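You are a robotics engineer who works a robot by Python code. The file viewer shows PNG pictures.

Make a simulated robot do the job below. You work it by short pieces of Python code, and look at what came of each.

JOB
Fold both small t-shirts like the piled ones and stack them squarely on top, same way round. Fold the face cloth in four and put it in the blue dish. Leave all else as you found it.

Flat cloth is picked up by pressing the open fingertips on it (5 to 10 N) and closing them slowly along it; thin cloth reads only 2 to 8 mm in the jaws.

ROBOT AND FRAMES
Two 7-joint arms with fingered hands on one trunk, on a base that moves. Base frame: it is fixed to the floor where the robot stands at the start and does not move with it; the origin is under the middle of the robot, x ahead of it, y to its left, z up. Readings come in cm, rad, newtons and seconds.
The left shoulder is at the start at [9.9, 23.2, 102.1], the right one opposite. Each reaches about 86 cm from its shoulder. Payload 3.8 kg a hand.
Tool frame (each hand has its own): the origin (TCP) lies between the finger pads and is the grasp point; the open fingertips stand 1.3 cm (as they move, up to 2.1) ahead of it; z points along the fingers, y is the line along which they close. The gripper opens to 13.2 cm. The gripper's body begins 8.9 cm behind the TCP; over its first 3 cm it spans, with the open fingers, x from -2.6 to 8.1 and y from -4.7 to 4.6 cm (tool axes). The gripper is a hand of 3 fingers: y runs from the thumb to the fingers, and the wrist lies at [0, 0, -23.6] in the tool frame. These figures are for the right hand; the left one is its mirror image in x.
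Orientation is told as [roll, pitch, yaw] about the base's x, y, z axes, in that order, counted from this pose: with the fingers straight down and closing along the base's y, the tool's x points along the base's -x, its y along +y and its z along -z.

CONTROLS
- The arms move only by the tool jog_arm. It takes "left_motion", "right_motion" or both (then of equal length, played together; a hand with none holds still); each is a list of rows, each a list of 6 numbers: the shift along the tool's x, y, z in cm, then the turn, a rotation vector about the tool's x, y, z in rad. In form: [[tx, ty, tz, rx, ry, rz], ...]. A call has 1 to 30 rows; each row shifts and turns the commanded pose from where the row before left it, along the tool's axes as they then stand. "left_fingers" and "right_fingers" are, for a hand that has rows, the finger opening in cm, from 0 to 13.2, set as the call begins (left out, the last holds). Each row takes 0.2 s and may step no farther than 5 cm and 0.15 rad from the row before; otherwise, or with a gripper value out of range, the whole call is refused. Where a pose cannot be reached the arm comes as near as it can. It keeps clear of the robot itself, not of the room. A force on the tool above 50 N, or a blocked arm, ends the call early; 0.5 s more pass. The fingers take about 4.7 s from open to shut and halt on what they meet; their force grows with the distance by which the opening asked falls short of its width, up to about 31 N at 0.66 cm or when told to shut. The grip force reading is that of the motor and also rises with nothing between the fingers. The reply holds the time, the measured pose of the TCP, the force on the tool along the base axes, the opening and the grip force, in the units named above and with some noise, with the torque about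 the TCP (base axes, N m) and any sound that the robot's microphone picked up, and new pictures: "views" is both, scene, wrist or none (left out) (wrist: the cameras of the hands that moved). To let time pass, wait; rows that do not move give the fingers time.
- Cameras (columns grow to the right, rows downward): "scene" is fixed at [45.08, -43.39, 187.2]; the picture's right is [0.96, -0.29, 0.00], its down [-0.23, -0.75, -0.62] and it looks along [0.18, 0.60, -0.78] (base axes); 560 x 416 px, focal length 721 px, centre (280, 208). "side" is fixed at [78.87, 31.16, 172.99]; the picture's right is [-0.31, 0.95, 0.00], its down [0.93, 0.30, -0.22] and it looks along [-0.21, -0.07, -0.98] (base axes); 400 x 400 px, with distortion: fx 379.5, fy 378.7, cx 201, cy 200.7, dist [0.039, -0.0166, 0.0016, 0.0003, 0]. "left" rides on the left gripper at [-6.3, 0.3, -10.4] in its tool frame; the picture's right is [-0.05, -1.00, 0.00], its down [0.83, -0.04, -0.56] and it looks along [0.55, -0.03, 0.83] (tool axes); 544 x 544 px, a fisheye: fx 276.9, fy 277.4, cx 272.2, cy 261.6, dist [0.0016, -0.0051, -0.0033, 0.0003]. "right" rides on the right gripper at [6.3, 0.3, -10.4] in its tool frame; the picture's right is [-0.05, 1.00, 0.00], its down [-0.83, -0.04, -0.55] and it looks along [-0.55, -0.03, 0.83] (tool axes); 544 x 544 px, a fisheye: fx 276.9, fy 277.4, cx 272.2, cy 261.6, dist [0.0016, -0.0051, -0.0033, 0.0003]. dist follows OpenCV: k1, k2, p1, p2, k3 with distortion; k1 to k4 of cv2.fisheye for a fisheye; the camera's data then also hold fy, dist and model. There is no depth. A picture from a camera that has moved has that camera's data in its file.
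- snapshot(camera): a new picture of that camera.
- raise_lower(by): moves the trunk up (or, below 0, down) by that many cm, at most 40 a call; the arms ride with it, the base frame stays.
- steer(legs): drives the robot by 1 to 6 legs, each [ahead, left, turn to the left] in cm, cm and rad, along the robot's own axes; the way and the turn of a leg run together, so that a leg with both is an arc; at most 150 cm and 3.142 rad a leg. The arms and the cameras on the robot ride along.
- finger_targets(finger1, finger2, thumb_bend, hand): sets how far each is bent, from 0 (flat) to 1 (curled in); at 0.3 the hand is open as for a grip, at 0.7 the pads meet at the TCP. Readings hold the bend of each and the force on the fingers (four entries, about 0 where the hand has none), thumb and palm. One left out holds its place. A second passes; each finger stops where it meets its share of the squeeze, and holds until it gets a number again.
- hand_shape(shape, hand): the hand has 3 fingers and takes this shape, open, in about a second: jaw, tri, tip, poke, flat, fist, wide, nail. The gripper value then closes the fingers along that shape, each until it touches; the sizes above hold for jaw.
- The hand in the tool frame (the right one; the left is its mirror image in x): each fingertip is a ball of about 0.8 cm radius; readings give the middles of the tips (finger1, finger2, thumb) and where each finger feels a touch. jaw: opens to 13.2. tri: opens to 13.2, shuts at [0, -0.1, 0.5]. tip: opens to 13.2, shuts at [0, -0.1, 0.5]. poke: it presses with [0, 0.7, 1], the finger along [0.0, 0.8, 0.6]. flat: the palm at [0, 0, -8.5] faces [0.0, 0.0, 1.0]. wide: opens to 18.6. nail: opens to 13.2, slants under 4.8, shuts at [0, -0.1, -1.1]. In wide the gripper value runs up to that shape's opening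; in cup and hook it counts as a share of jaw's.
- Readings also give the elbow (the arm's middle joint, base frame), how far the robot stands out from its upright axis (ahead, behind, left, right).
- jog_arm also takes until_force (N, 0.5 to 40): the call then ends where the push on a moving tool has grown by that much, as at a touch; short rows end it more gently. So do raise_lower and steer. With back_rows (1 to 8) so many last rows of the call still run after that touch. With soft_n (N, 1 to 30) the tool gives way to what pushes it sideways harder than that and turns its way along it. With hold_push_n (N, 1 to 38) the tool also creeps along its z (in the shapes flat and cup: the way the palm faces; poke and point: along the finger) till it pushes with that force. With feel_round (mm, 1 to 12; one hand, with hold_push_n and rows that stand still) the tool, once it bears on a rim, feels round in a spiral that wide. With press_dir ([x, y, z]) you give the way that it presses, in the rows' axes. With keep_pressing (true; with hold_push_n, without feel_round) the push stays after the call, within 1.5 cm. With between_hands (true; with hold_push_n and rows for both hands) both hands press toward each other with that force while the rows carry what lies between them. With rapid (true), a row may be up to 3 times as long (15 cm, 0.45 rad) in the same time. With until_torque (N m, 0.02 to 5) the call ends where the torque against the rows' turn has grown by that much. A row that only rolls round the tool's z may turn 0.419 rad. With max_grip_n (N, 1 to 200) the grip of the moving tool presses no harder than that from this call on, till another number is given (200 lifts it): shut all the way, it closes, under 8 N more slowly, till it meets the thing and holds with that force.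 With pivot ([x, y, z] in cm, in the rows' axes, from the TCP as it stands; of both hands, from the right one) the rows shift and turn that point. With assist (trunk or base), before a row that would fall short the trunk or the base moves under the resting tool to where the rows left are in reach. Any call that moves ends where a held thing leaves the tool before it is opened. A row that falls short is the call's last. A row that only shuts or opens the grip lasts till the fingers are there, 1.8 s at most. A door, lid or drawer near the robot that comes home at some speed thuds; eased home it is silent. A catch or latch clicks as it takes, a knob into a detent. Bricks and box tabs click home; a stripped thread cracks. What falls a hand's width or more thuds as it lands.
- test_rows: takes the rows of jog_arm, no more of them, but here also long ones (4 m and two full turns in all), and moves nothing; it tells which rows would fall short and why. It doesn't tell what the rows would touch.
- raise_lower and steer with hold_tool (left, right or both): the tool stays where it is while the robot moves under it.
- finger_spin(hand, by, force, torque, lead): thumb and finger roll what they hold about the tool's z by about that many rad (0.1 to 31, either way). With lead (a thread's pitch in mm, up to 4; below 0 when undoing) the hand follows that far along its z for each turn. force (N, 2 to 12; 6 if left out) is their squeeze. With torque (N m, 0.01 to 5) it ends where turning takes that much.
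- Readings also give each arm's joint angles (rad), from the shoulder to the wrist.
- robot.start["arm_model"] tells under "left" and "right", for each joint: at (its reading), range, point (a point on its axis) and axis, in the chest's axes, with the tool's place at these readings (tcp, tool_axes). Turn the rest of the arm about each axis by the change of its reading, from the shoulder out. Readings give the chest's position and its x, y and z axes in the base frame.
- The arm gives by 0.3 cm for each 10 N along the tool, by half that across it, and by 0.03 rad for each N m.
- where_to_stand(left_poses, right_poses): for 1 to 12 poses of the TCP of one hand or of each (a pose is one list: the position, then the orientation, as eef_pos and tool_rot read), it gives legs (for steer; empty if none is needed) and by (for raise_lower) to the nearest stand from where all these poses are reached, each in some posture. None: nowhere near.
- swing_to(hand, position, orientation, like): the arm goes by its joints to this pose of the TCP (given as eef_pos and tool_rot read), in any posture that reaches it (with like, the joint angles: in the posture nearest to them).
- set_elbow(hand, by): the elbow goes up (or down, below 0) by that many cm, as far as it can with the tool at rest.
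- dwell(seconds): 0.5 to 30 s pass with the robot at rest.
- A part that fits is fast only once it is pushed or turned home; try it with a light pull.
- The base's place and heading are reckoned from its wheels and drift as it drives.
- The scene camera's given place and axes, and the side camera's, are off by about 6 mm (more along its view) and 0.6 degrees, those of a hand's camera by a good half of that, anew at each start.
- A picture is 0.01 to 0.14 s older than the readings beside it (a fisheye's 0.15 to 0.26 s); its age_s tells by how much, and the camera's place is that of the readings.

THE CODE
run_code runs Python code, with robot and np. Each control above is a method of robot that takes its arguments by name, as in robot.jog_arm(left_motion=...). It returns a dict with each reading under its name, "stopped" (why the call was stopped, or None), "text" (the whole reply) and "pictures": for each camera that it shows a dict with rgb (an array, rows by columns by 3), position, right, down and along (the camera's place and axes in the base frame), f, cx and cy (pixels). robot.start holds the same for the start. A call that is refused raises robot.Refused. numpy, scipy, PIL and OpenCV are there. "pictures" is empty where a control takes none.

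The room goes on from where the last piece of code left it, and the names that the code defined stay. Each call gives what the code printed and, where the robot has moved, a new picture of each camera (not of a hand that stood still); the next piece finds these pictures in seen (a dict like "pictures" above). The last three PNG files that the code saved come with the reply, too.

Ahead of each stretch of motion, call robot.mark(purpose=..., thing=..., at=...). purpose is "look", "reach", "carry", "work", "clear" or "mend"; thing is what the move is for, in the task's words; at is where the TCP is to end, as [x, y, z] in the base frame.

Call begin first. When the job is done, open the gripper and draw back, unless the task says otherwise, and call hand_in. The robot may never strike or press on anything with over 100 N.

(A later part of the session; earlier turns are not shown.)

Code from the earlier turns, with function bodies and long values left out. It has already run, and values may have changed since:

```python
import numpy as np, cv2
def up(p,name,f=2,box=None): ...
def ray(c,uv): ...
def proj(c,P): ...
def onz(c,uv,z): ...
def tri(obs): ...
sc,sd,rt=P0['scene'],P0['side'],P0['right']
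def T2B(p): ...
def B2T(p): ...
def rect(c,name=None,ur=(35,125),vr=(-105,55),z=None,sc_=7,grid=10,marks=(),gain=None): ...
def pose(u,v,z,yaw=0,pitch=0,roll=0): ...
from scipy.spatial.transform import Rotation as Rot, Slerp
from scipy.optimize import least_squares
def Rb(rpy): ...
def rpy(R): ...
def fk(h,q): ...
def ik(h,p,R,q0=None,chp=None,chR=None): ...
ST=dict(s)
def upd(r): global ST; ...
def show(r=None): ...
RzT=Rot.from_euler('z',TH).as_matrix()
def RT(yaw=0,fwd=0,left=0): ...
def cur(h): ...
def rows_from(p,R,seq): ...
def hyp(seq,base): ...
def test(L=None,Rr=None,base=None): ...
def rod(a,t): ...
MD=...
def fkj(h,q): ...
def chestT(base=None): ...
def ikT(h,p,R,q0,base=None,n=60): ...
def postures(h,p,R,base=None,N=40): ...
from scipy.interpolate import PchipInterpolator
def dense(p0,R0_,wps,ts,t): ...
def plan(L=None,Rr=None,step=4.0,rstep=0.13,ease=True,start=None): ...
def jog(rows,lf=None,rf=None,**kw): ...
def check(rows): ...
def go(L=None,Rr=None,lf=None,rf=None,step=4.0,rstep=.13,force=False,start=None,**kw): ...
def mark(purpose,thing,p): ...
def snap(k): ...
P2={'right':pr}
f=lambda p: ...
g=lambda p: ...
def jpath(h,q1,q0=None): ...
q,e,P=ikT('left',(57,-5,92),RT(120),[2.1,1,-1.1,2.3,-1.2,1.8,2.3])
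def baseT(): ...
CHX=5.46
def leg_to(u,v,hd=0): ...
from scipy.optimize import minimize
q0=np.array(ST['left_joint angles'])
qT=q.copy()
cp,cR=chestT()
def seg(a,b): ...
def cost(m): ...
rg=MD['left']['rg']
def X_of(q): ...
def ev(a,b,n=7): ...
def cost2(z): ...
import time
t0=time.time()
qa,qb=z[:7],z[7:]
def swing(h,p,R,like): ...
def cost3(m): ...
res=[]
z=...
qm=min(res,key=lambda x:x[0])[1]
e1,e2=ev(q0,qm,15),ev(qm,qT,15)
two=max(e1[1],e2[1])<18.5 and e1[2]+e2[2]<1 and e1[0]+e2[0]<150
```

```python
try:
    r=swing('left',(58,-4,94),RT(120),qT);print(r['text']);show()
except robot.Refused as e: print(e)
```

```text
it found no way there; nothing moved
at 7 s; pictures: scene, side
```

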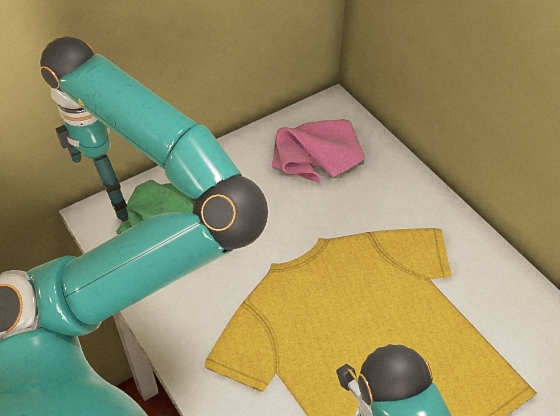

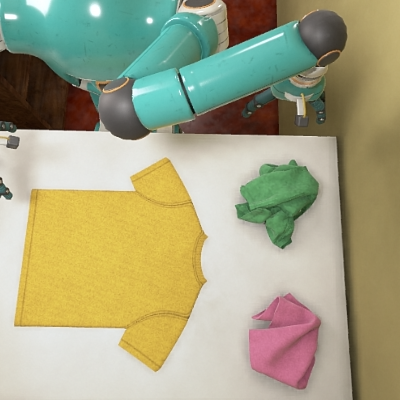

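```python
def ev(a,b,n=7):
    o=[X_of(a+(b-a)*t) for t in np.linspace(0,1,n)];X=np.array([k[0] for k in o]);E=np.array([k[2][3] for k in o])
    d=X[-1]-X[0];tt=np.clip((X-X[0])@d/(d@d+1e-9),0,1);dev=np.linalg.norm(X-X[0]-tt[:,None]*d,axis=1).max()
    pen=max(0,X[:,1].max()-26)+max(0,X[:,0].max()-96)+max(0,90-X[:,2].min())+max(0,94-E[:,2].min())+max(0,E[:,1].max()-29)+max(0,-4.6-E[:,1].min())+max(0,-14-X[:,1].min())+max(0,min(X[0,2],X[-1,2])-2-X[:,2].min())
    return np.linalg.norm(np.diff(X,axis=0),axis=1).sum(),dev,pen
def cost2(z):
    a,b=z[:7],z[7:]
    l1,d1,p1=ev(q0,a);l2,d2,p2=ev(a,b);l3,d3,p3=ev(b,qT)
    ex=max(0,b[2]+.4)+max(0,.5-b[5])
    return l1+l2+l3+8*(p1+p2+p3+max(0,d2-15)+max(0,d1-15))+100*ex+4*(np.abs(a-q0).sum()+np.abs(a-b).sum()+np.abs(b-qT).sum())
res=[]
for sd_ in range(4):
    rs=np.random.RandomState(sd_);z=np.r_[1.9,.1,.4,1.3,-2,-.6,.3,1.7,1.,-.5,1.5,-1.0,.8,1.4]+rs.randn(14)*.1*sd_
    o=minimize(cost2,z,method='SLSQP',bounds=list(zip(rg[:,0]+.15,rg[:,1]-.15))*2,options=dict(maxiter=70));res.append((o.fun,o.x));print(o.fun,o.x)
z=min(res,key=lambda x:x[0])[1];qa,qb=z[:7],z[7:]
jpath('left',qa,q0);print();jpath('left',qb,qa);print();jpath('left',qT,qb);print(ev(q0,qa),ev(qa,qb),ev(qb,qT))
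```

```text
200.70963281169898 [ 1.91  0.1  -0.14  1.31 -2.71 -1.8  -0.34  1.63  1.2  -0.4   2.16 -2.71
  0.71 -0.12]
201.25524673767757 [ 1.93  0.1  -0.15  1.2  -2.62 -1.84  0.2   1.59  1.18 -0.4   2.2  -2.59
  0.77  0.54]
193.700205426345 [ 1.92  0.12 -0.35  1.85 -2.23 -1.79  0.17  2.13  1.34 -0.4   1.7  -0.99
  0.91  1.15]
221.91118577273267 [ 2.15  0.14 -0.1   0.99 -2.37 -1.83  0.38  1.54  1.17 -0.4   1.83 -2.43
  0.5   1.97]
0.00 [ 49.75  23.49 101.69] elb [ 57.37  -4.54 117.55] wr [ 49.8   23.32 125.32]
0.12 [ 48.79  25.6  105.67] elb [ 58.64  -4.46 115.22] wr [ 49.34  20.53 128.74]
0.25 [ 48.03  26.31 110.09] elb [ 59.73  -4.42 112.72] wr [ 49.53  16.47 131.52]
0.38 [ 47.69  25.54 114.61] elb [ 60.62  -4.41 110.05] wr [ 50.38  11.35 133.31]
0.50 [ 47.91  23.3  118.84] elb [ 61.29  -4.4  107.21] wr [ 51.79   5.43 133.8 ]
0.62 [ 48.7   19.7  122.37] elb [ 61.72  -4.36 104.21] wr [ 53.55  -0.96 132.77]
0.75 [ 50.01  14.93 124.83] elb [ 61.88  -4.28 101.07] wr [ 55.41  -7.47 130.08]
0.88 [ 51.65   9.27 125.91] elb [61.76 -4.12 97.81] wr [ 57.08 -13.73 125.74]
1.00 [ 53.38   3.05 125.42] elb [61.32 -3.88 94.48] wr [ 58.22 -19.4  119.85]

0.00 [ 53.38   3.05 125.42] elb [61.32 -3.88 94.48] wr [ 58.22 -19.4  119.85]
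0.12 [ 54.31   1.73 134.92] elb [62.83  0.43 96.42] wr [ 60.74 -16.33 121.09]
0.25 [ 56.09  -1.82 142.49] elb [63.61  4.85 98.53] wr [ 62.78 -12.79 122.66]
0.38 [ 58.79  -6.33 147.34] elb [ 63.63   9.32 100.74] wr [ 64.25  -8.84 124.49]
0.50 [ 62.1  -10.47 149.21] elb [ 62.9   13.72 102.95] wr [ 65.06  -4.56 126.52]
0.62 [ 65.37 -13.18 148.29] elb [ 61.41  17.97 105.08] wr [ 65.15  -0.01 128.67]
0.75 [ 67.84 -13.81 145.18] elb [ 59.21  21.99 107.05] wr [ 64.46   4.69 130.87]
0.88 [ 68.76 -12.14 140.62] elb [ 56.35  25.68 108.77] wr [ 62.97   9.46 133.  ]
1.00 [ 67.63  -8.38 135.42] elb [ 52.91  28.98 110.19] wr [ 60.65  14.19 135.  ]

0.00 [ 67.63  -8.38 135.42] elb [ 52.91  28.98 110.19] wr [ 60.65  14.19 135.  ]
0.12 [ 67.22 -11.44 128.7 ] elb [ 53.59  28.38 109.99] wr [ 61.08  10.95 133.11]
0.25 [ 66.34 -13.35 121.96] elb [ 54.25  27.77 109.78] wr [ 61.27   7.89 130.99]
0.38 [ 65.08 -14.14 115.44] elb [ 54.89  27.16 109.56] wr [ 61.19   5.04 128.68]
0.50 [ 63.55 -13.89 109.33] elb [ 55.51  26.53 109.33] wr [ 60.84   2.43 126.21]
0.62 [ 61.86 -12.69 103.82] elb [ 56.1   25.9  109.08] wr [ 60.24   0.1  123.62]
0.75 [ 60.13 -10.69  99.03] elb [ 56.67  25.26 108.82] wr [ 59.39  -1.93 120.97]
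0.88 [58.48 -8.06 95.07] elb [ 57.21  24.61 108.55] wr [ 58.3   -3.64 118.28]
1.00 [57.   -4.99 91.99] elb [ 57.73  23.96 108.28] wr [ 57.    -5.01 115.62]
(np.float64(41.51048571555529), np.float64(11.548560120364256), 0) (np.float64(50.41987137786423), np.float64(14.999998354076903), 0) (np.float64(48.382884147361935), np.float64(7.804697566421422), 0)
at 7 s; pictures: none, as the robot has not moved
```

```python
mark('reach','yellow t-shirt',(57,-5,92))
for qq in [qa,qb,qT]:
    p,R,_=X_of(qq);r=swing('left',p,R,qq);show()
    if r['stopped'] or np.abs(np.array(ST['left_joint angles'])-qq).max()>.7: print('differs');break
```

```text
Traceback (most recent call last):
  File "code18", line 4, in <module>
    p,R,_=X_of(qq);r=swing('left',p,R,qq);show()
                     ~~~~~^^^^^^^^^^^^^^^
  File "code15", line 3, in swing
    r=upd(robot.swing_to(hand=h,position=[float(x) for x in T2B(p)],orientation=[float(x) for x in rpy(RzT@R)],like=[float(x) for x in like]));return r
          ~~~~~~~~~~~~~~^^^^^^^^^^^^^^^^^^^^^^^^^^^^^^^^^^^^^^^^^^^^^^^^^^^^^^^^^^^^^^^^^^^^^^^^^^^^^^^^^^^^^^^^^^^^^^^^^^^^^^^^^^^^^^^^^^^^^
Refused: it found no way there; nothing moved
at 7 s; pictures: scene, side
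```

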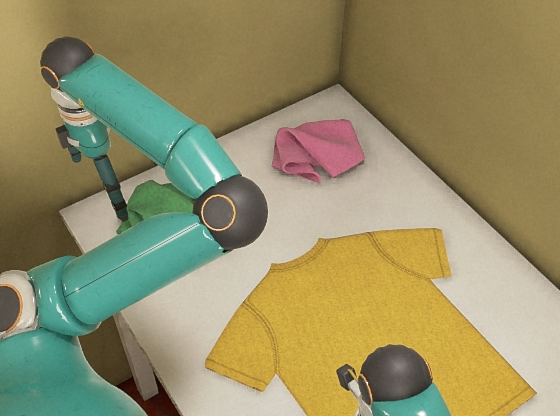

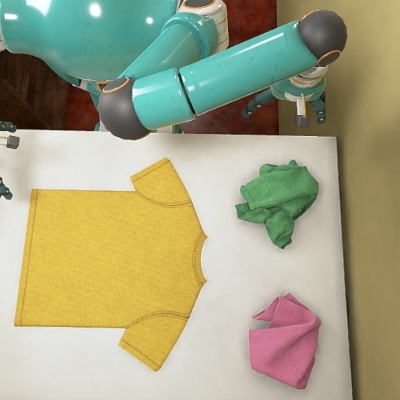

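```python
def jseq(qs,n):
    qs=np.array(qs);d=np.r_[0,np.cumsum(np.linalg.norm(np.diff(qs,axis=0),axis=1))]
    Q=PchipInterpolator(d,qs)(np.linspace(0,d[-1],n+1)[1:]);return [X_of(q)[:2] for q in Q]
def tst(L=None,Rr=None,base=None):
    kw={}
    if L: kw['left_motion']=rows_from(*cur('left'),hyp(L,base))
    if Rr: kw['right_motion']=rows_from(*cur('right'),hyp(Rr,base))
    try:
        r=robot.test_rows(**kw);t=[l[:190] for l in r['text'].split('\n') if 'fingertips' not in l];return t
    except robot.Refused as e: return ['refused '+str(e)]
tail=[((56,-6.4,78),RT(120)),((80,-6.4,82),RT(60)),((80,-6.4,82),RT(0))]
for nm,qs in(('a',[q0,qa,qb,qT]),
  ('b',[q0,[2.3,.3,.6,1.5,-2,-.9,.1],[2.0,.6,0,1.4,-1.6,0,.7],[2.0,.9,-.6,1.7,-1.3,.9,1.4],qT]),
  ('c',[q0,[2.2,.25,.6,1.2,-2,-1.1,.1],[1.9,.4,0,1.1,-1.6,-.2,.7],[2.0,.8,-.7,1.4,-1.3,.9,1.4],qT]),
  ('d',[q0,[2.3,.3,.6,1.7,-1.2,-1.5,-.6],[2.0,.6,0,1.5,0,-1.3,-.8],[2.0,.9,-.6,1.8,1.2,-1.5,-.9],[2.15,1.15,-.95,2.27,2.0,-1.78,-.93]])):
    sq=jseq(qs,26);X=np.array([p for p,R in sq]);print(nm,X.min(0),X.max(0),np.linalg.norm(np.diff(X,axis=0),axis=1).sum());print(tst(sq+tail))
```

```text
a [ 47.33 -10.97  91.99] [ 68.07  25.85 151.3 ] 129.24798132312142
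['every row is in reach']
b [ 50.64 -25.76  91.99] [ 81.51  37.77 153.65] 169.42375187828821
['every row is in reach']
c [ 52.27 -26.83  91.99] [ 99.11  34.71 139.42] 164.31359629899586
['every row is in reach']
d [ 52.7  -15.44  92.11] [ 95.24  34.79 137.49] 143.14091177348328
['left hand would fall short: row 21, 22, 23, 24, 25, 26, 27, 28, 29 (row 21: joint 2, 6 at its end (1 is at the shoulder); short by 2.5 cm and 0.07 rad; another posture of the arm reaches the']
at 7 s; pictures: scene, side
```

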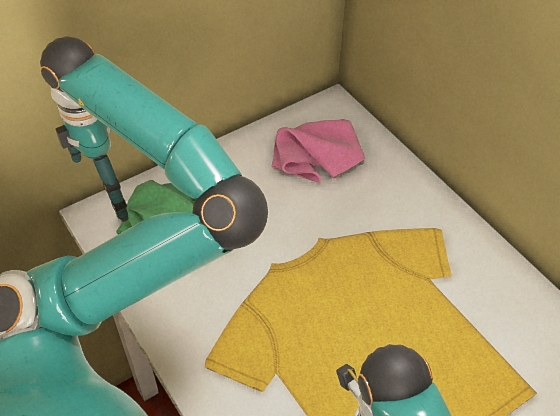

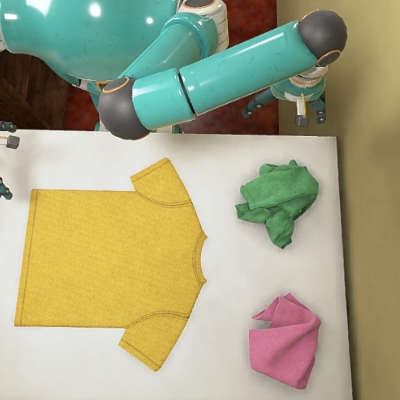

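```python
import time
p0,Rl0=cur('left');pT,RTg=np.array([57,-5,92.]),RT(120)
def mk(vias,n=26):
    w=vias+[(pT,RTg)];p,R=p0,Rl0;sg=[]
    for p2,R2 in w: sg.append(max(np.linalg.norm(p2-p)/4.5,Rot.from_matrix(R.T@R2).magnitude()/.14));p,R=p2,R2
    ts=np.r_[0,np.cumsum(sg)];return dense(p0,Rl0,w,ts,np.linspace(0,ts[-1],n+1)[1:]),ts[-1]
sqa=jseq([q0,qa,qb,qT],26);print('a rows',mk(sqa[:-1])[1])
rs=np.random.RandomState(1);c=[]
for i in range(4000):
    v=[]
    for k in range(rs.randint(1,3)):
        p=np.array([rs.uniform(52,88),rs.uniform(-8,22),rs.uniform(100,145)])
        dv=rs.randn(3);dv[0]=abs(dv[0])*.8;dv[2]=dv[2]*.7+.2;dv/=np.linalg.norm(dv)
        ax=np.cross([0,0,-1],dv);an=np.arccos(-dv[2]);R=Rot.from_rotvec(ax/np.linalg.norm(ax)*an).as_matrix()@RT(rs.uniform(0,120));v.append((p,R))
    sq,n=mk(v,4)
    if n<42:c.append((n,v))
c.sort(key=lambda x:x[0]);print(len(c));t0=time.time();good=[]
for n,v in c[::max(1,len(c)//150)]:
    t=tst(mk(v)[0]+tail)
    if t==['every row is in reach']: good.append((n,v));print(n,[(p,R[:,2]) for p,R in v])
    if len(good)>2 or time.time()-t0>100:print('last n',n);break
```

```text
a rows 48.25522931898128
2952
at 7 s; pictures: scene, side
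```

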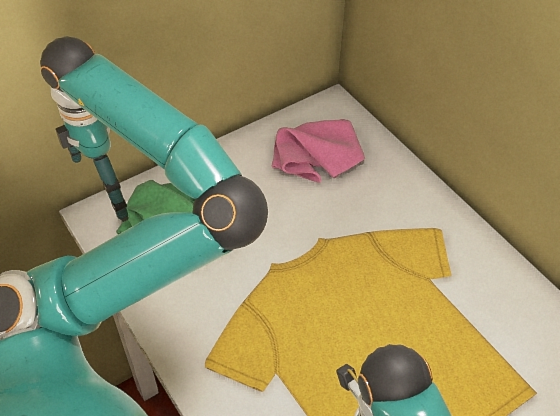

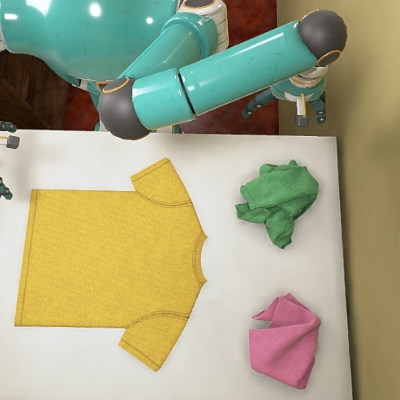

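```python
pr0,Rr0=cur('right');n=len(sqa)
Rw=[(pr0+(np.array([62.5,-34.5,88])-pr0)*min(1,(i+1)/14),RT(-90)) for i in range(n)]
print(tst(sqa+tail[:1],Rw+[((62.5,-34.5,78),RT(-90))]))
mark('reach','yellow t-shirt',(57,-5,92))
r=go(L=sqa,Rr=Rw,lf=4.0,rf=4.0,step=4.9,rstep=.145);show();print(r['text'])
```

```text
['every row is in reach']
t 18.8 stopped None base [ 21.02 -16.77  -0.  ] chest [ 26.48 -16.78 100.64]
  left [56.95 -5.05 92.11] [-0.01  0.01  2.09] F [-0.14 -0.48  0.4 ] w 4.06 g 0.0 q [ 2.13  1.14 -0.93  2.27 -1.14  1.79  2.22] elb [ 57.83  23.87 108.  ]
  right [ 62.41 -34.54  88.06] [ 0.01  0.   -1.57] F [ 0.2  -0.37 -0.2 ] w 3.97 g 0.0 q [ 2.44  1.4  -1.57  2.21  1.94 -1.47  1.29] elb [ 51.32 -62.41 113.49]
t: 18.8
left_eef_pos: [55.99, 11.56, 92.11]
left_tool_rot: [-0.006, 0.005, 2.383]
left_wrist_force: [0.0, -0.5, 0.4]
left_torque: [0.07, -0.01, 0.0]
left_gripper_width: 4.06
left_grasp_force: 0.0
left_shape: jaw
left_bend: [0.58, 0.58, 0.58]
left_finger forces: [0.0, 0.1, 0.0, 0.0, 0.1, 0.1]
left_fingertips: [[-1.22, 2.75, 0.48], [1.18, 2.8, 0.47], [0.0, -2.92, 0.45]]
left_joint angles: [2.133, 1.143, -0.932, 2.272, -1.143, 1.789, 2.217]
left_elbow: [48.51, 39.51, 108.0]
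right_eef_pos: [69.71, -15.11, 88.06]
right_tool_rot: [0.005, 0.003, -1.279]
right_wrist_force: [0.3, -0.3, -0.2]
right_torque: [0.05, 0.04, -0.01]
right_gripper_width: 3.97
right_grasp_force: 0.0
right_shape: jaw
right_bend: [0.58, 0.58, 0.58]
right_finger forces: [0.1, 0.0, 0.0, 0.0, 0.0, 0.0]
right_fingertips: [[1.22, 2.78, 0.48], [-1.23, 2.85, 0.53], [-0.03, -2.9, 0.41]]
right_joint angles: [2.445, 1.401, -1.566, 2.208, 1.941, -1.471, 1.286]
right_elbow: [67.11, -45.0, 113.49]
left joints allow a turn about the tool's z of: [5.236, -0.873]
right joints allow a turn about the tool's z of: [1.745, -4.363]
trunk travel left (down, up): [-30.4, 17.7]
robot x, y, heading: [25.57, -9.91, 0.286]
stands out: [48.0, 29.0, 48.0, 52.0]
chest position: [30.19, -8.45, 100.64]
chest axes: [[0.8111, 0.2409, -0.533], [-0.2847, 0.9586, 0.0], [0.511, 0.1517, 0.8461]]
at 19 s; pictures: scene, right, left, side
```

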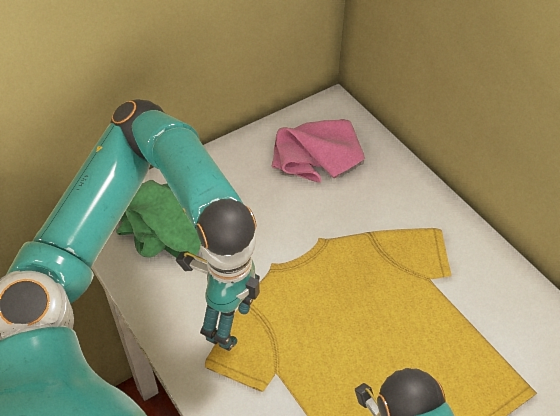

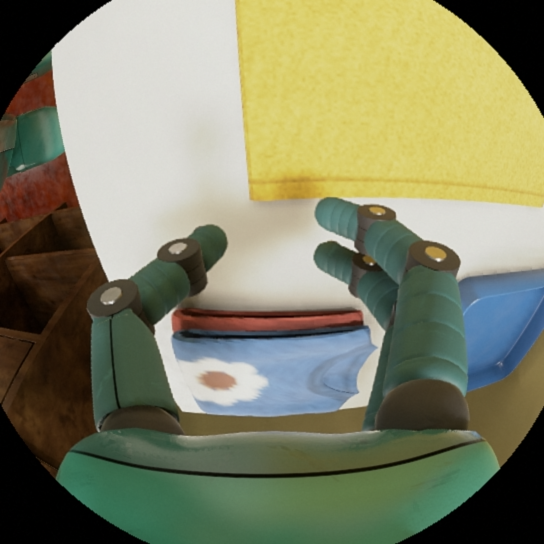

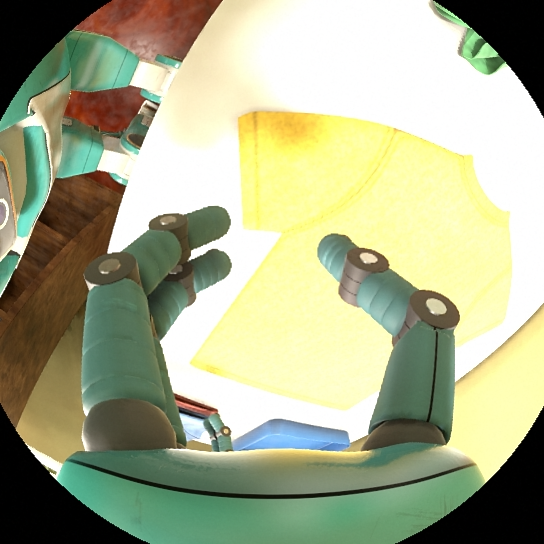

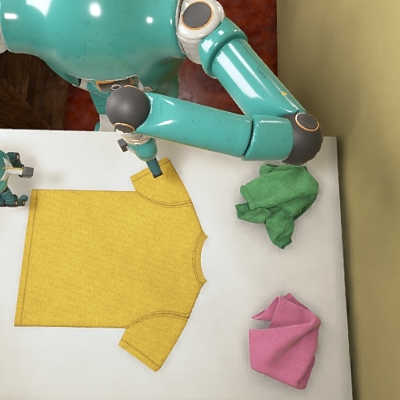

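```python
P3={k:snap(k) for k in('right','left')}
b=P2['right'];c=P3['right'];l=P3['left']
for z in(76,77,78,79):
    print(z,B2T(onz(b,g([(500,359),(1001,378)]),z))[:,:2].ravel(),B2T(onz(c,[(250.5,200.5),(543,207)],z))[:,:2].ravel(),B2T(onz(l,[(238,116),(245,230),(280,233),(190.5,362),(346,409),(470,155),(510,211)],z))[:,:2].ravel())
rect(l,'a.png',ur=(42,108),vr=(-45,20),sc_=12,z=77,grid=5,gain=3);rect(c,'b.png',ur=(42,108),vr=(-45,20),sc_=12,z=77,grid=5);
```

```text
76 [ 60.37 -36.37  95.99 -36.73] [ 60.52 -36.64  97.18 -36.6 ] [ 51.79  -2.94  58.47 -12.93  61.85 -11.21  62.57 -39.39  98.28 -39.11
  74.13   9.4   86.07   9.75]
77 [ 60.47 -36.08  94.92 -36.43] [ 60.62 -36.26  95.65 -36.22] [ 51.85  -2.82  58.28 -12.43  61.54 -10.78  62.23 -37.9   96.59 -37.63
  73.35   9.05  84.84   9.39]
78 [ 60.57 -35.79  93.85 -36.13] [ 60.72 -35.88  94.12 -35.85] [ 51.92  -2.7   58.09 -11.94  61.22 -10.35  61.88 -36.41  94.9  -36.15
  72.57   8.7   83.61   9.03]
79 [ 60.67 -35.51  92.78 -35.83] [ 60.82 -35.51  92.59 -35.48] [ 51.98  -2.59  57.89 -11.45  60.9   -9.92  61.54 -34.91  93.2  -34.66
  71.78   8.35  82.38   8.67]
at 19 s; pictures: a.png, b.png
```

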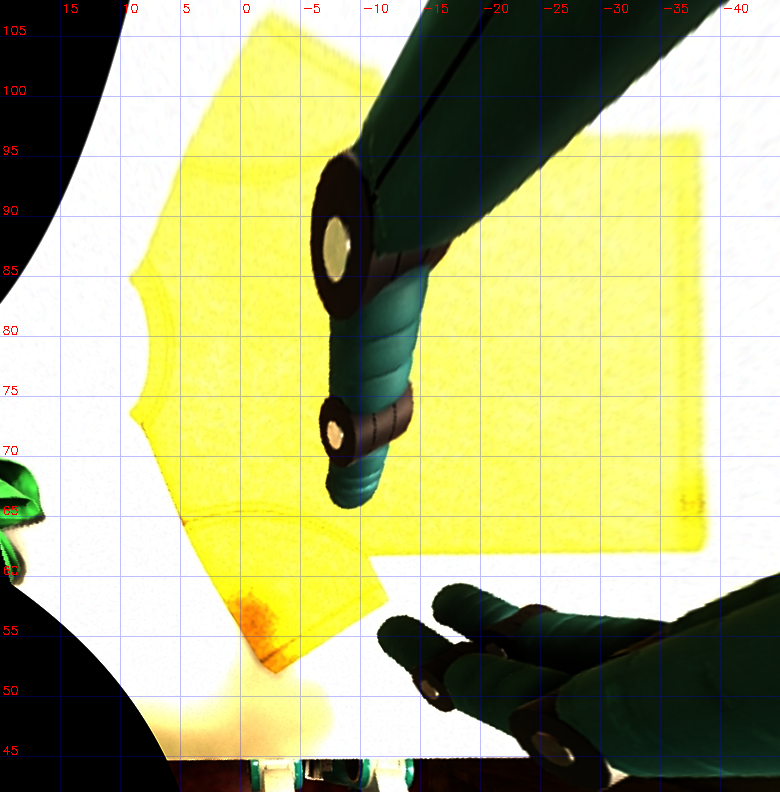

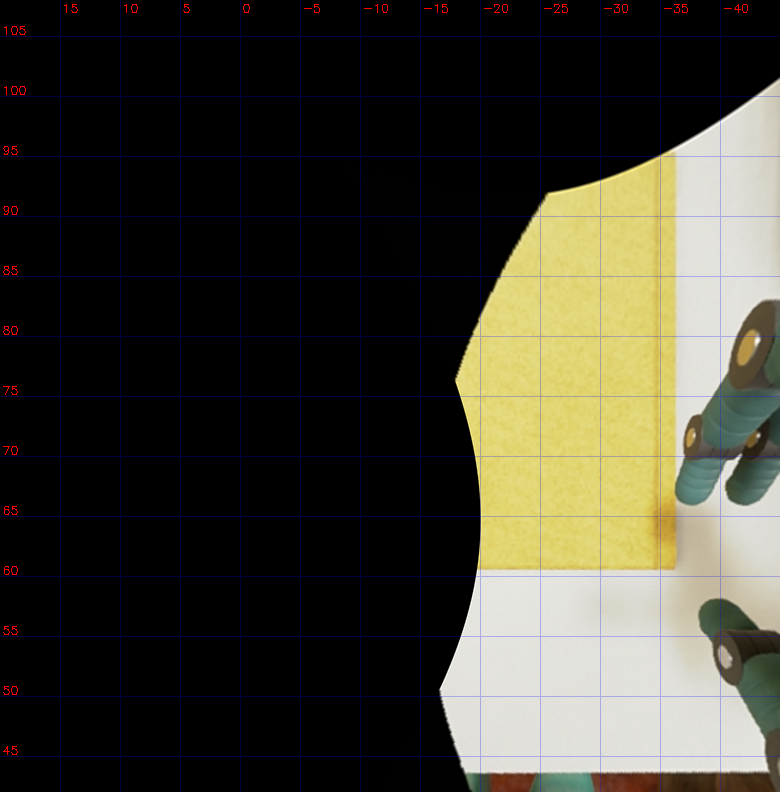

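```python
Z6=[0.]*6
def still(hands,n,lf=None,rf=None,**kw): return jog({h:[Z6]*n for h in hands},lf,rf,**kw)
mark('reach','yellow t-shirt',(56.9,-4.2,79.5))
r=go(L=[((56.9,-4.2,81.3),RT(124))],Rr=[((63.3,-33.3,81.3),RT(-90))],rf=3.2,step=3);show()
r=still(['left','right'],8,hold_push_n=7);show();print(r['text'])
```

```text
t 20.0 stopped None base [ 21.03 -16.77  -0.  ] chest [ 26.49 -16.79 100.63]
  left [56.8  -4.2  81.23] [ 0.   -0.01  2.17] F [ 0.3 -0.4  0.1] w 4.06 g 0.2 q [ 1.9   1.15 -1.06  2.4  -1.44  1.66  2.29] elb [ 57.58  25.5  102.01]
  right [ 63.28 -33.27  81.21] [-0.   -0.   -1.57] F [ 0.19 -0.06 -0.2 ] w 3.14 g 0.0 q [ 2.33  1.31 -1.65  2.21  1.78 -1.34  1.35] elb [ 53.93 -60.91 111.1 ]
t 22.1 stopped None base [ 20.99 -16.77  -0.  ] chest [ 26.45 -16.78 100.64]
  left [56.8  -4.18 79.64] [ 0.   -0.    2.17] F [-0.15 -0.16  6.2 ] w 4.11 g 0.0 q [ 1.86  1.14 -1.08  2.4  -1.49  1.64  2.29] elb [ 57.53  25.65 100.91]
  right [ 63.35 -33.28  79.68] [ 0.01 -0.   -1.57] F [-0.04  0.22  5.4 ] w 3.26 g 0.0 q [ 2.29  1.31 -1.66  2.22  1.74 -1.31  1.36] elb [ 54.26 -60.89 110.39]
t: 22.1
left_eef_pos: [55.6, 12.35, 79.64]
left_tool_rot: [0.004, -0.004, 2.461]
left_wrist_force: [-0.1, -0.2, 6.2]
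left_mean force: [0.17, -0.25, 1.38]
left_torque: [0.0, 0.01, 0.0]
left_gripper_width: 4.11
left_grasp_force: 0.0
left_shape: jaw
left_bend: [0.58, 0.58, 0.57]
left_finger forces: [0.0, 0.0, 0.0, 0.0, 0.0, 0.0]
left_fingertips: [[-1.22, 2.75, 0.48], [1.18, 2.8, 0.47], [0.0, -2.92, 0.45]]
left_joint angles: [1.859, 1.143, -1.082, 2.4, -1.489, 1.641, 2.288]
left_elbow: [47.71, 41.13, 100.91]
right_eef_pos: [70.25, -13.63, 79.68]
right_tool_rot: [0.007, -0.002, -1.279]
right_wrist_force: [-0.1, 0.2, 5.4]
right_mean force: [0.2, -0.13, 1.96]
right_torque: [0.04, -0.14, 0.02]
right_gripper_width: 3.26
right_grasp_force: 0.0
right_shape: jaw
right_bend: [0.61, 0.61, 0.6]
right_finger forces: [0.0, 0.0, 0.0, 0.0, 0.0, 0.0]
right_fingertips: [[1.23, 2.28, 0.6], [-1.18, 2.29, 0.47], [0.05, -2.52, 0.39]]
right_joint angles: [2.295, 1.307, -1.66, 2.222, 1.735, -1.314, 1.36]
right_elbow: [69.49, -42.69, 110.39]
left joints allow a turn about the tool's z of: [5.236, -0.698]
right joints allow a turn about the tool's z of: [1.571, -4.363]
trunk travel left (down, up): [-30.4, 17.7]
robot x, y, heading: [25.57, -9.9, 0.286]
stands out: [49.0, 29.0, 49.0, 51.0]
chest position: [30.16, -8.46, 100.64]
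chest axes: [[0.8113, 0.2409, -0.5327], [-0.2847, 0.9586, 0.0], [0.5107, 0.1517, 0.8463]]
at 22 s; pictures: scene, right, left, side
```

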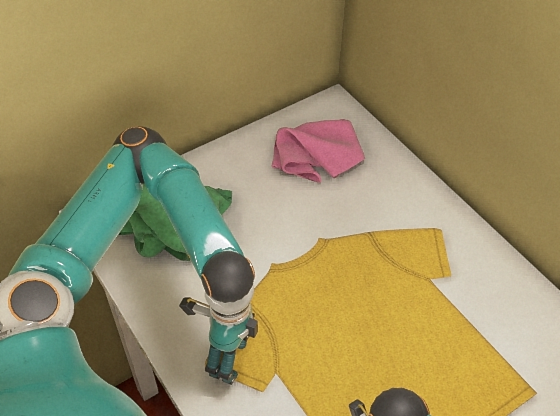

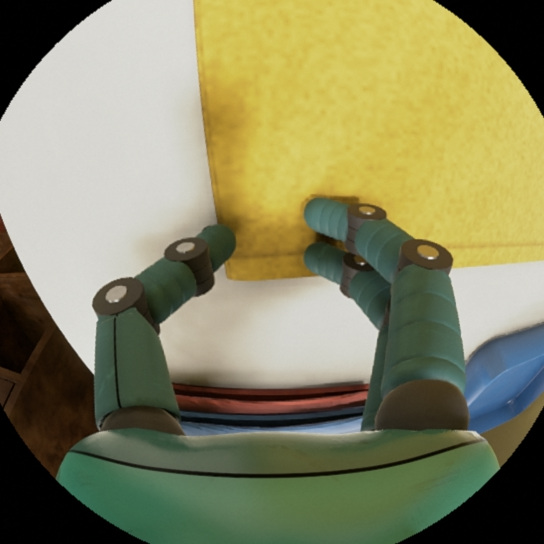

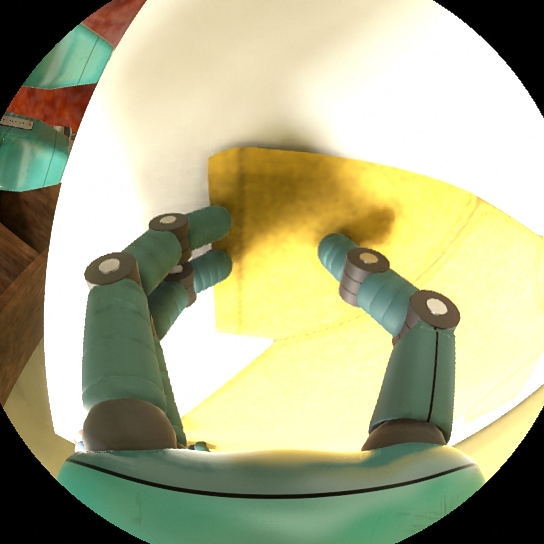

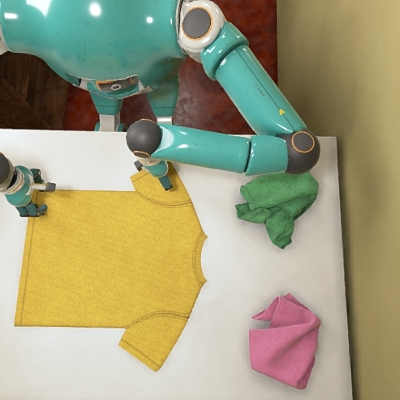

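```python
ZT=78.2
r=still(['left','right'],9,lf=0,rf=0,hold_push_n=7);show();print([l for l in r['text'].split('\n') if 'finger' in l or 'touch' in l])
```

```text
t 26.4 stopped None base [ 20.98 -16.76  -0.  ] chest [ 26.44 -16.78 100.63]
  left [56.8  -4.21 79.66] [ 0.   -0.    2.17] F [ 0.1  -0.03  7.1 ] w 0.0 g 31.2 q [ 1.86  1.14 -1.08  2.4  -1.49  1.64  2.29] elb [ 57.57  25.5  100.9 ]
  right [ 63.33 -33.24  79.73] [ 0.01 -0.   -1.57] F [0.96 0.76 7.  ] w 0.0 g 30.7 q [ 2.29  1.31 -1.66  2.22  1.74 -1.32  1.36] elb [ 54.25 -60.91 110.3 ]
['left_finger forces: [0.0, 0.1, 0.0, 0.0, 0.0, 0.1]', 'left_fingertips: [[-1.2, 0.44, 0.52], [1.19, 0.24, 0.5], [-0.01, -0.96, 0.43]]', 'right_finger forces: [0.0, 0.0, 0.1, 0.0, 0.0, 0.0]', 'right_fingertips: [[1.18, 0.86, 0.46], [-1.2, 0.73, 0.45], [0.06, -0.39, 0.41]]']
at 26 s; pictures: scene, right, left, side
```

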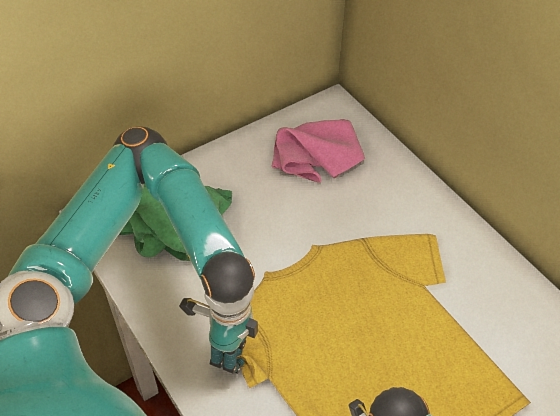

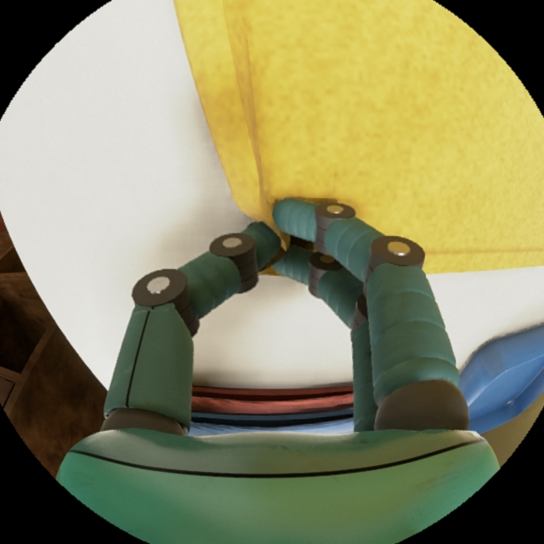

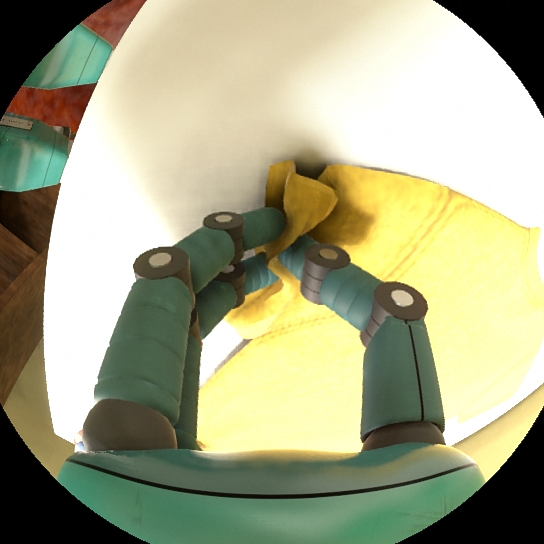

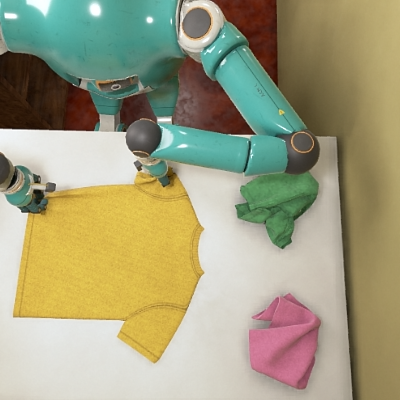

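```python
ZT=78.3
b=P2['right'];c=P3['right'];l=P3['left']
hN=(onz(b,g([(500,359)]),ZT)[0]+onz(c,[(250.5,200.5)],ZT)[0])/2;hF=onz(b,g([(1001,378)]),ZT)[0]
Lp=onz(l,[(238,116),(245,230),(470,155),(510,211)],ZT)
W=np.array([hN,hF,*Lp]);print(B2T(W))
sdpx=np.array([(79,473),(36,814),(417,394),(326,443),(519,593),(517,703)])/2.5-.3
print(B2T(onz(sd,sdpx,ZT)))
def corr(c,x):
    c=dict(c);Q=Rot.from_rotvec(x[3:]).as_matrix();c['position']=c['position']+x[:3]
    for k in('right','down','along'):c[k]=Q@c[k]
    return c
def fit(c,px,W):
    f=lambda x:np.r_[((onz(corr(c,x),px,ZT)-W)[:,:2]/.3).ravel(),x[:3]/.6,x[3:]/.008]
    o=least_squares(f,np.zeros(6));print(o.x*[1,1,1,57,57,57],o.fun[:-6]*.3);return o.x
CAL={'side':fit(sd,sdpx,W)}
sd2=corr(sd,CAL['side'])
sp=np.array([(417,394),(326,443),(391,929),(296,863),(36,814),(519,593),(517,703)])/2.5-.3
cpx=np.array([(411,722),(527,782),(882,457),(902,553),(1074,787),(542,527),(642,476)])/2-.25
CAL['scene']=fit(sc,cpx,onz(sd2,sp,ZT))
def snap(k):
    p=robot.snapshot(camera=k)['pictures'][k];return corr(p,CAL[k]) if k in CAL else p
def look(ur=(42,112),vr=(-46,44),k=11,cams=('side','scene'),z=None,marks=(),gains={'left':2}):
    out={}
    for i,n in enumerate(cams):
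        out[n]=snap(n);rect(out[n],'abc'[i]+'.png',ur=ur,vr=vr,sc_=k,grid=5,z=z,marks=marks,gain=gains.get(n))
    return out
o=look(vr=(-45,20));
```

```text
[[ 60.68 -35.74  78.3 ]
 [ 93.53 -36.04  78.3 ]
 [ 51.93  -2.67  78.3 ]
 [ 58.03 -11.79  78.3 ]
 [ 72.33   8.6   78.3 ]
 [ 83.24   8.92  78.3 ]]
[[ 61.19 -36.88  78.3 ]
 [ 94.42 -36.65  78.3 ]
 [ 51.76  -2.75  78.3 ]
 [ 57.36 -11.92  78.3 ]
 [ 72.49   8.41  78.3 ]
 [ 83.25   8.44  78.3 ]]
[-0.12 -0.18 -0.87  0.18  0.05 -0.31] [ 0.47 -0.26  0.38  0.09 -0.16  0.33 -0.74  0.16  0.11  0.06 -0.03 -0.34]
[ 0.28  0.12  0.13  0.34 -0.57  0.19] [ 0.19  0.6   0.04 -0.13  0.08  0.18 -0.19 -0.11  0.13 -0.2  -0.39 -0.11
  0.07 -0.26]
at 26 s; pictures: a.png, b.png
```

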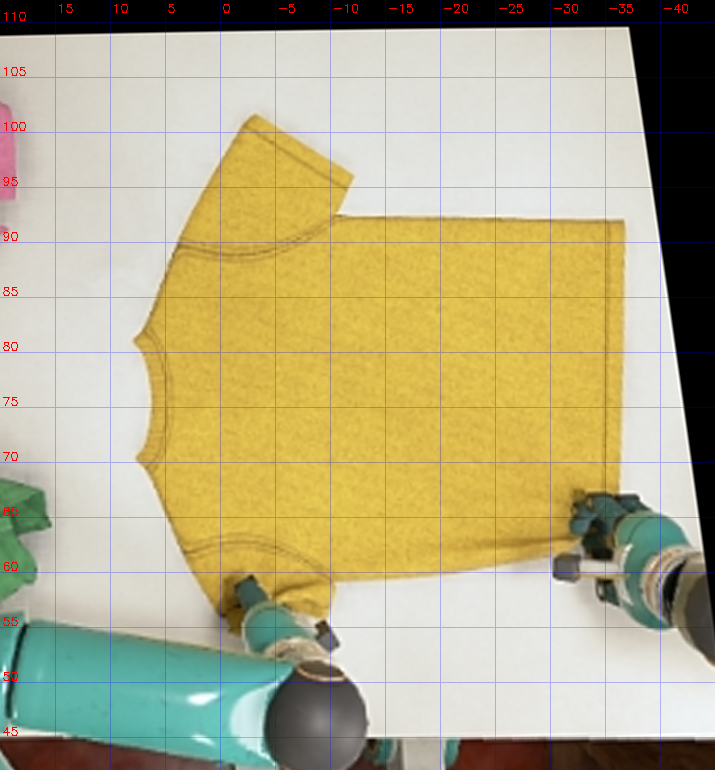

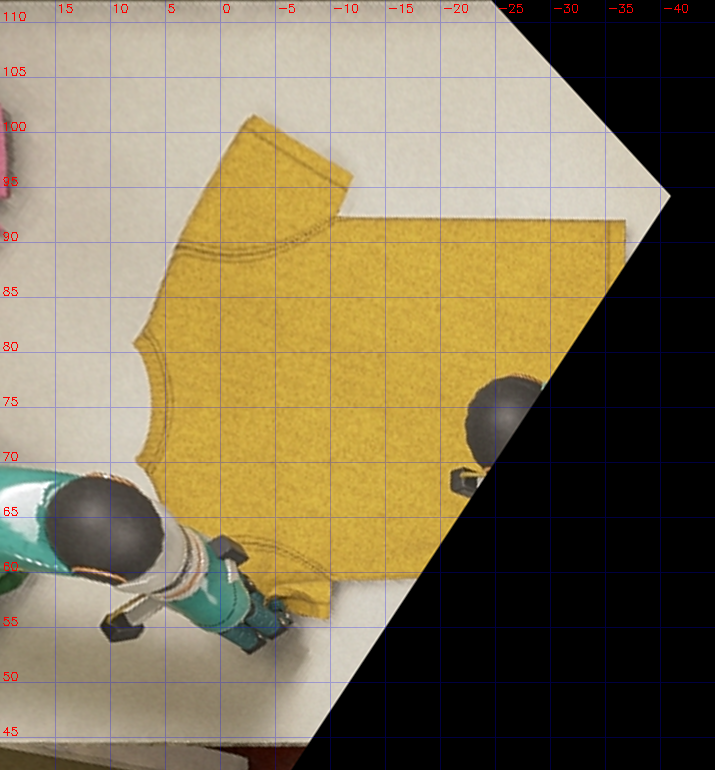

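```python
def arc(h,end,hgt,yaw0,yaw1,tf=0,tl=0,n=8,t0=(0,0),p0=None):
    p=cur(h)[0] if p0 is None else np.array(p0,float);end=np.array(end,float);w=[]
    for i in range(1,n+1):
        t=i/n;s_=(1-np.cos(np.pi*t))/2;q=p+(end-p)*s_;q[2]+=hgt*np.sin(np.pi*t);k=max(0,(t-.35)/.65)
        w.append((q,RT(yaw0+(yaw1-yaw0)*t,t0[0]*(1-t)+tf*k,t0[1]*(1-t)+tl*k)))
    return w
mark('work','yellow t-shirt',(77.6,-4.4,81))
r=go(L=arc('left',(77.6,-4.4,81.0),7.5,124,60,-20),Rr=arc('right',(71.6,-33.3,81.0),3.5,-90,-90,-25),step=2.2,rstep=.1);show()
o=look(vr=(-45,20));
```

```text
t 29.9 stopped None base [ 21.04 -16.75  -0.  ] chest [ 26.5  -16.77 100.59]
  left [77.62 -4.35 80.7 ] [0.3  0.17 1.08] F [ 0.17 -0.47  1.3 ] w 0.0 g 30.6 q [ 2.07  0.81 -1.33  1.14 -1.26  1.81  0.3 ] elb [ 62.61  14.8  102.71]
  right [ 71.54 -33.38  80.55] [-0.45 -0.   -1.57] F [ 0.19 -0.06  0.6 ] w 0.0 g 30.8 q [ 2.19  1.   -1.63  1.41  2.13 -1.69  0.84] elb [ 60.18 -53.39 106.79]
at 30 s; pictures: scene, right, left, side, a.png, b.png
```

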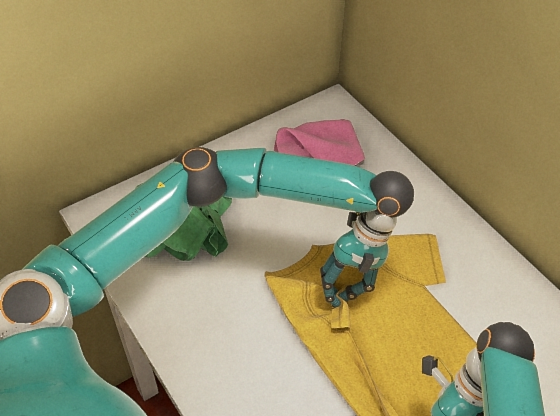

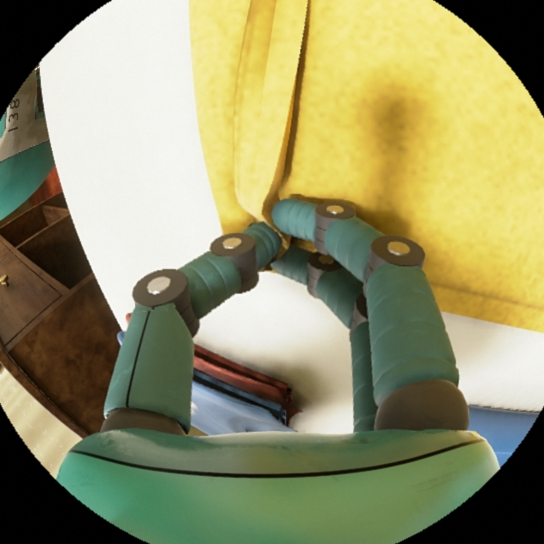

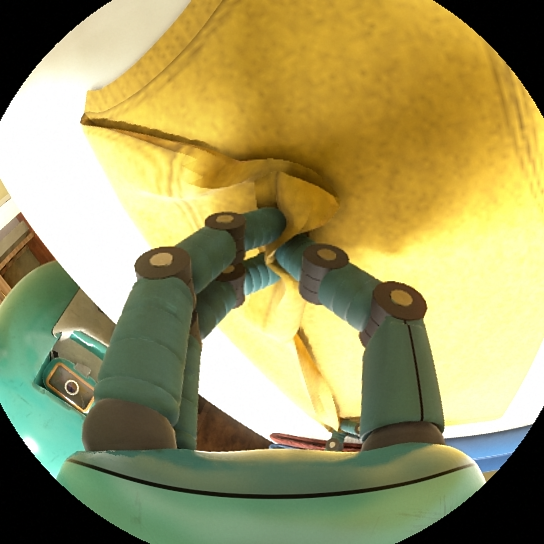

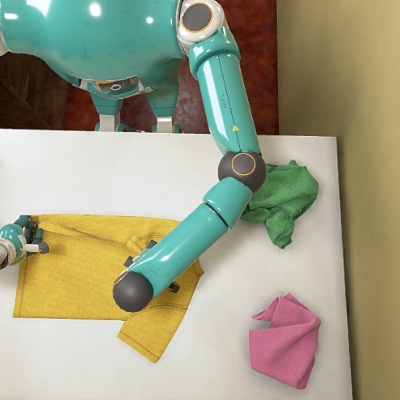

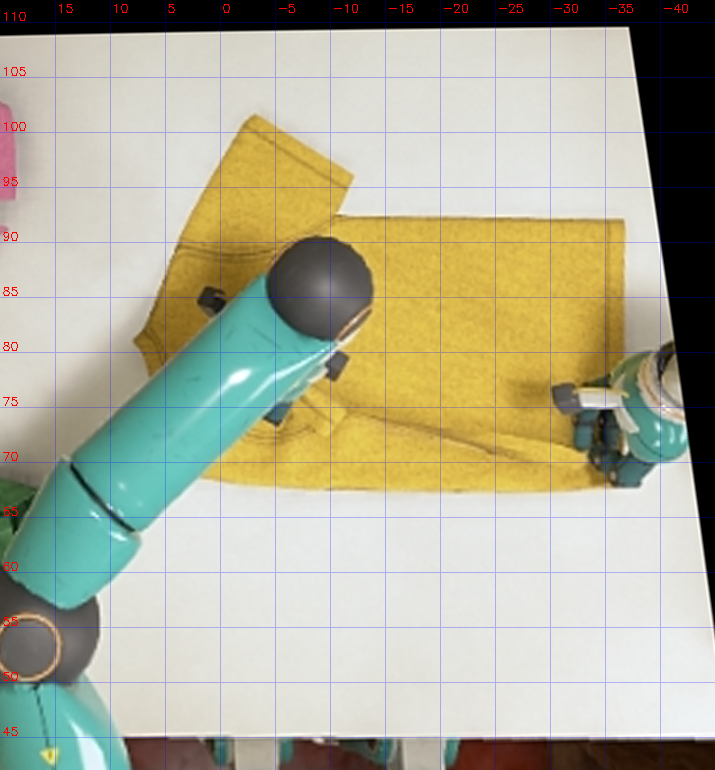

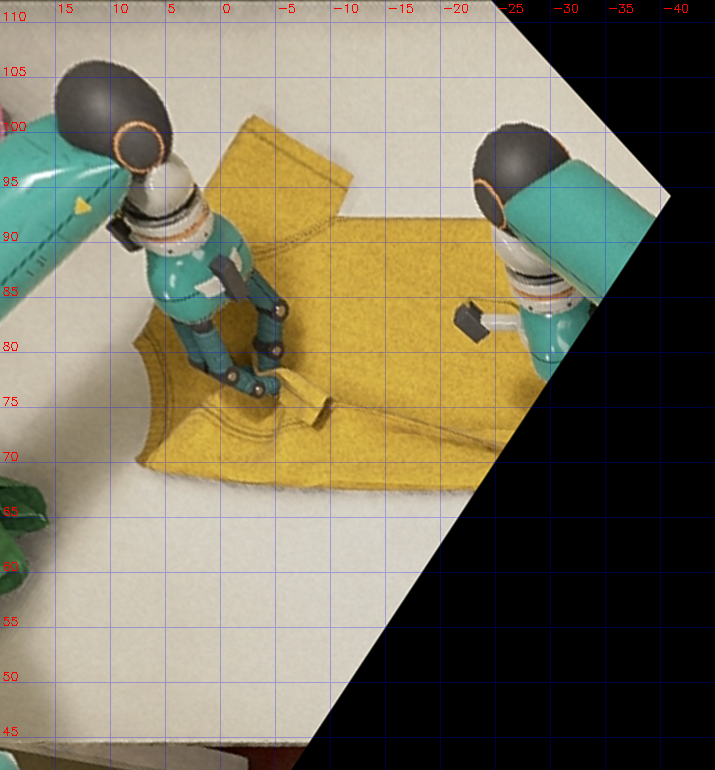

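```python
mark('clear','yellow t-shirt',(86,-4.5,88))
r=still(['left','right'],1,lf=3,rf=3)
r=go(L=[((79.5,-4.4,83),RT(60,-15)),((86,-4.5,88),RT(58))],Rr=[((73.5,-33.3,82.5),RT(-90,-18)),((80,-33.5,88),RT(-90))],step=3);show()
o=look(vr=(-45,20));
```

```text
t 32.3 stopped None base [ 21.04 -16.77  -0.  ] chest [ 26.5  -16.79 100.64]
  left [86.1  -4.55 87.98] [0.01 0.   1.01] F [-0.06 -0.19  0.3 ] w 3.02 g 0.0 q [ 2.22  0.79 -1.32  1.02 -1.44  1.72  0.17] elb [ 62.48  12.98 107.21]
  right [ 80.05 -33.47  87.97] [ 0.    0.   -1.57] F [-0.22 -0.04 -0.1 ] w 2.99 g 0.1 q [ 2.35  1.07 -1.59  1.45  1.9  -1.54  0.86] elb [ 58.47 -54.23 111.5 ]
at 32 s; pictures: scene, right, left, side, a.png, b.png
```

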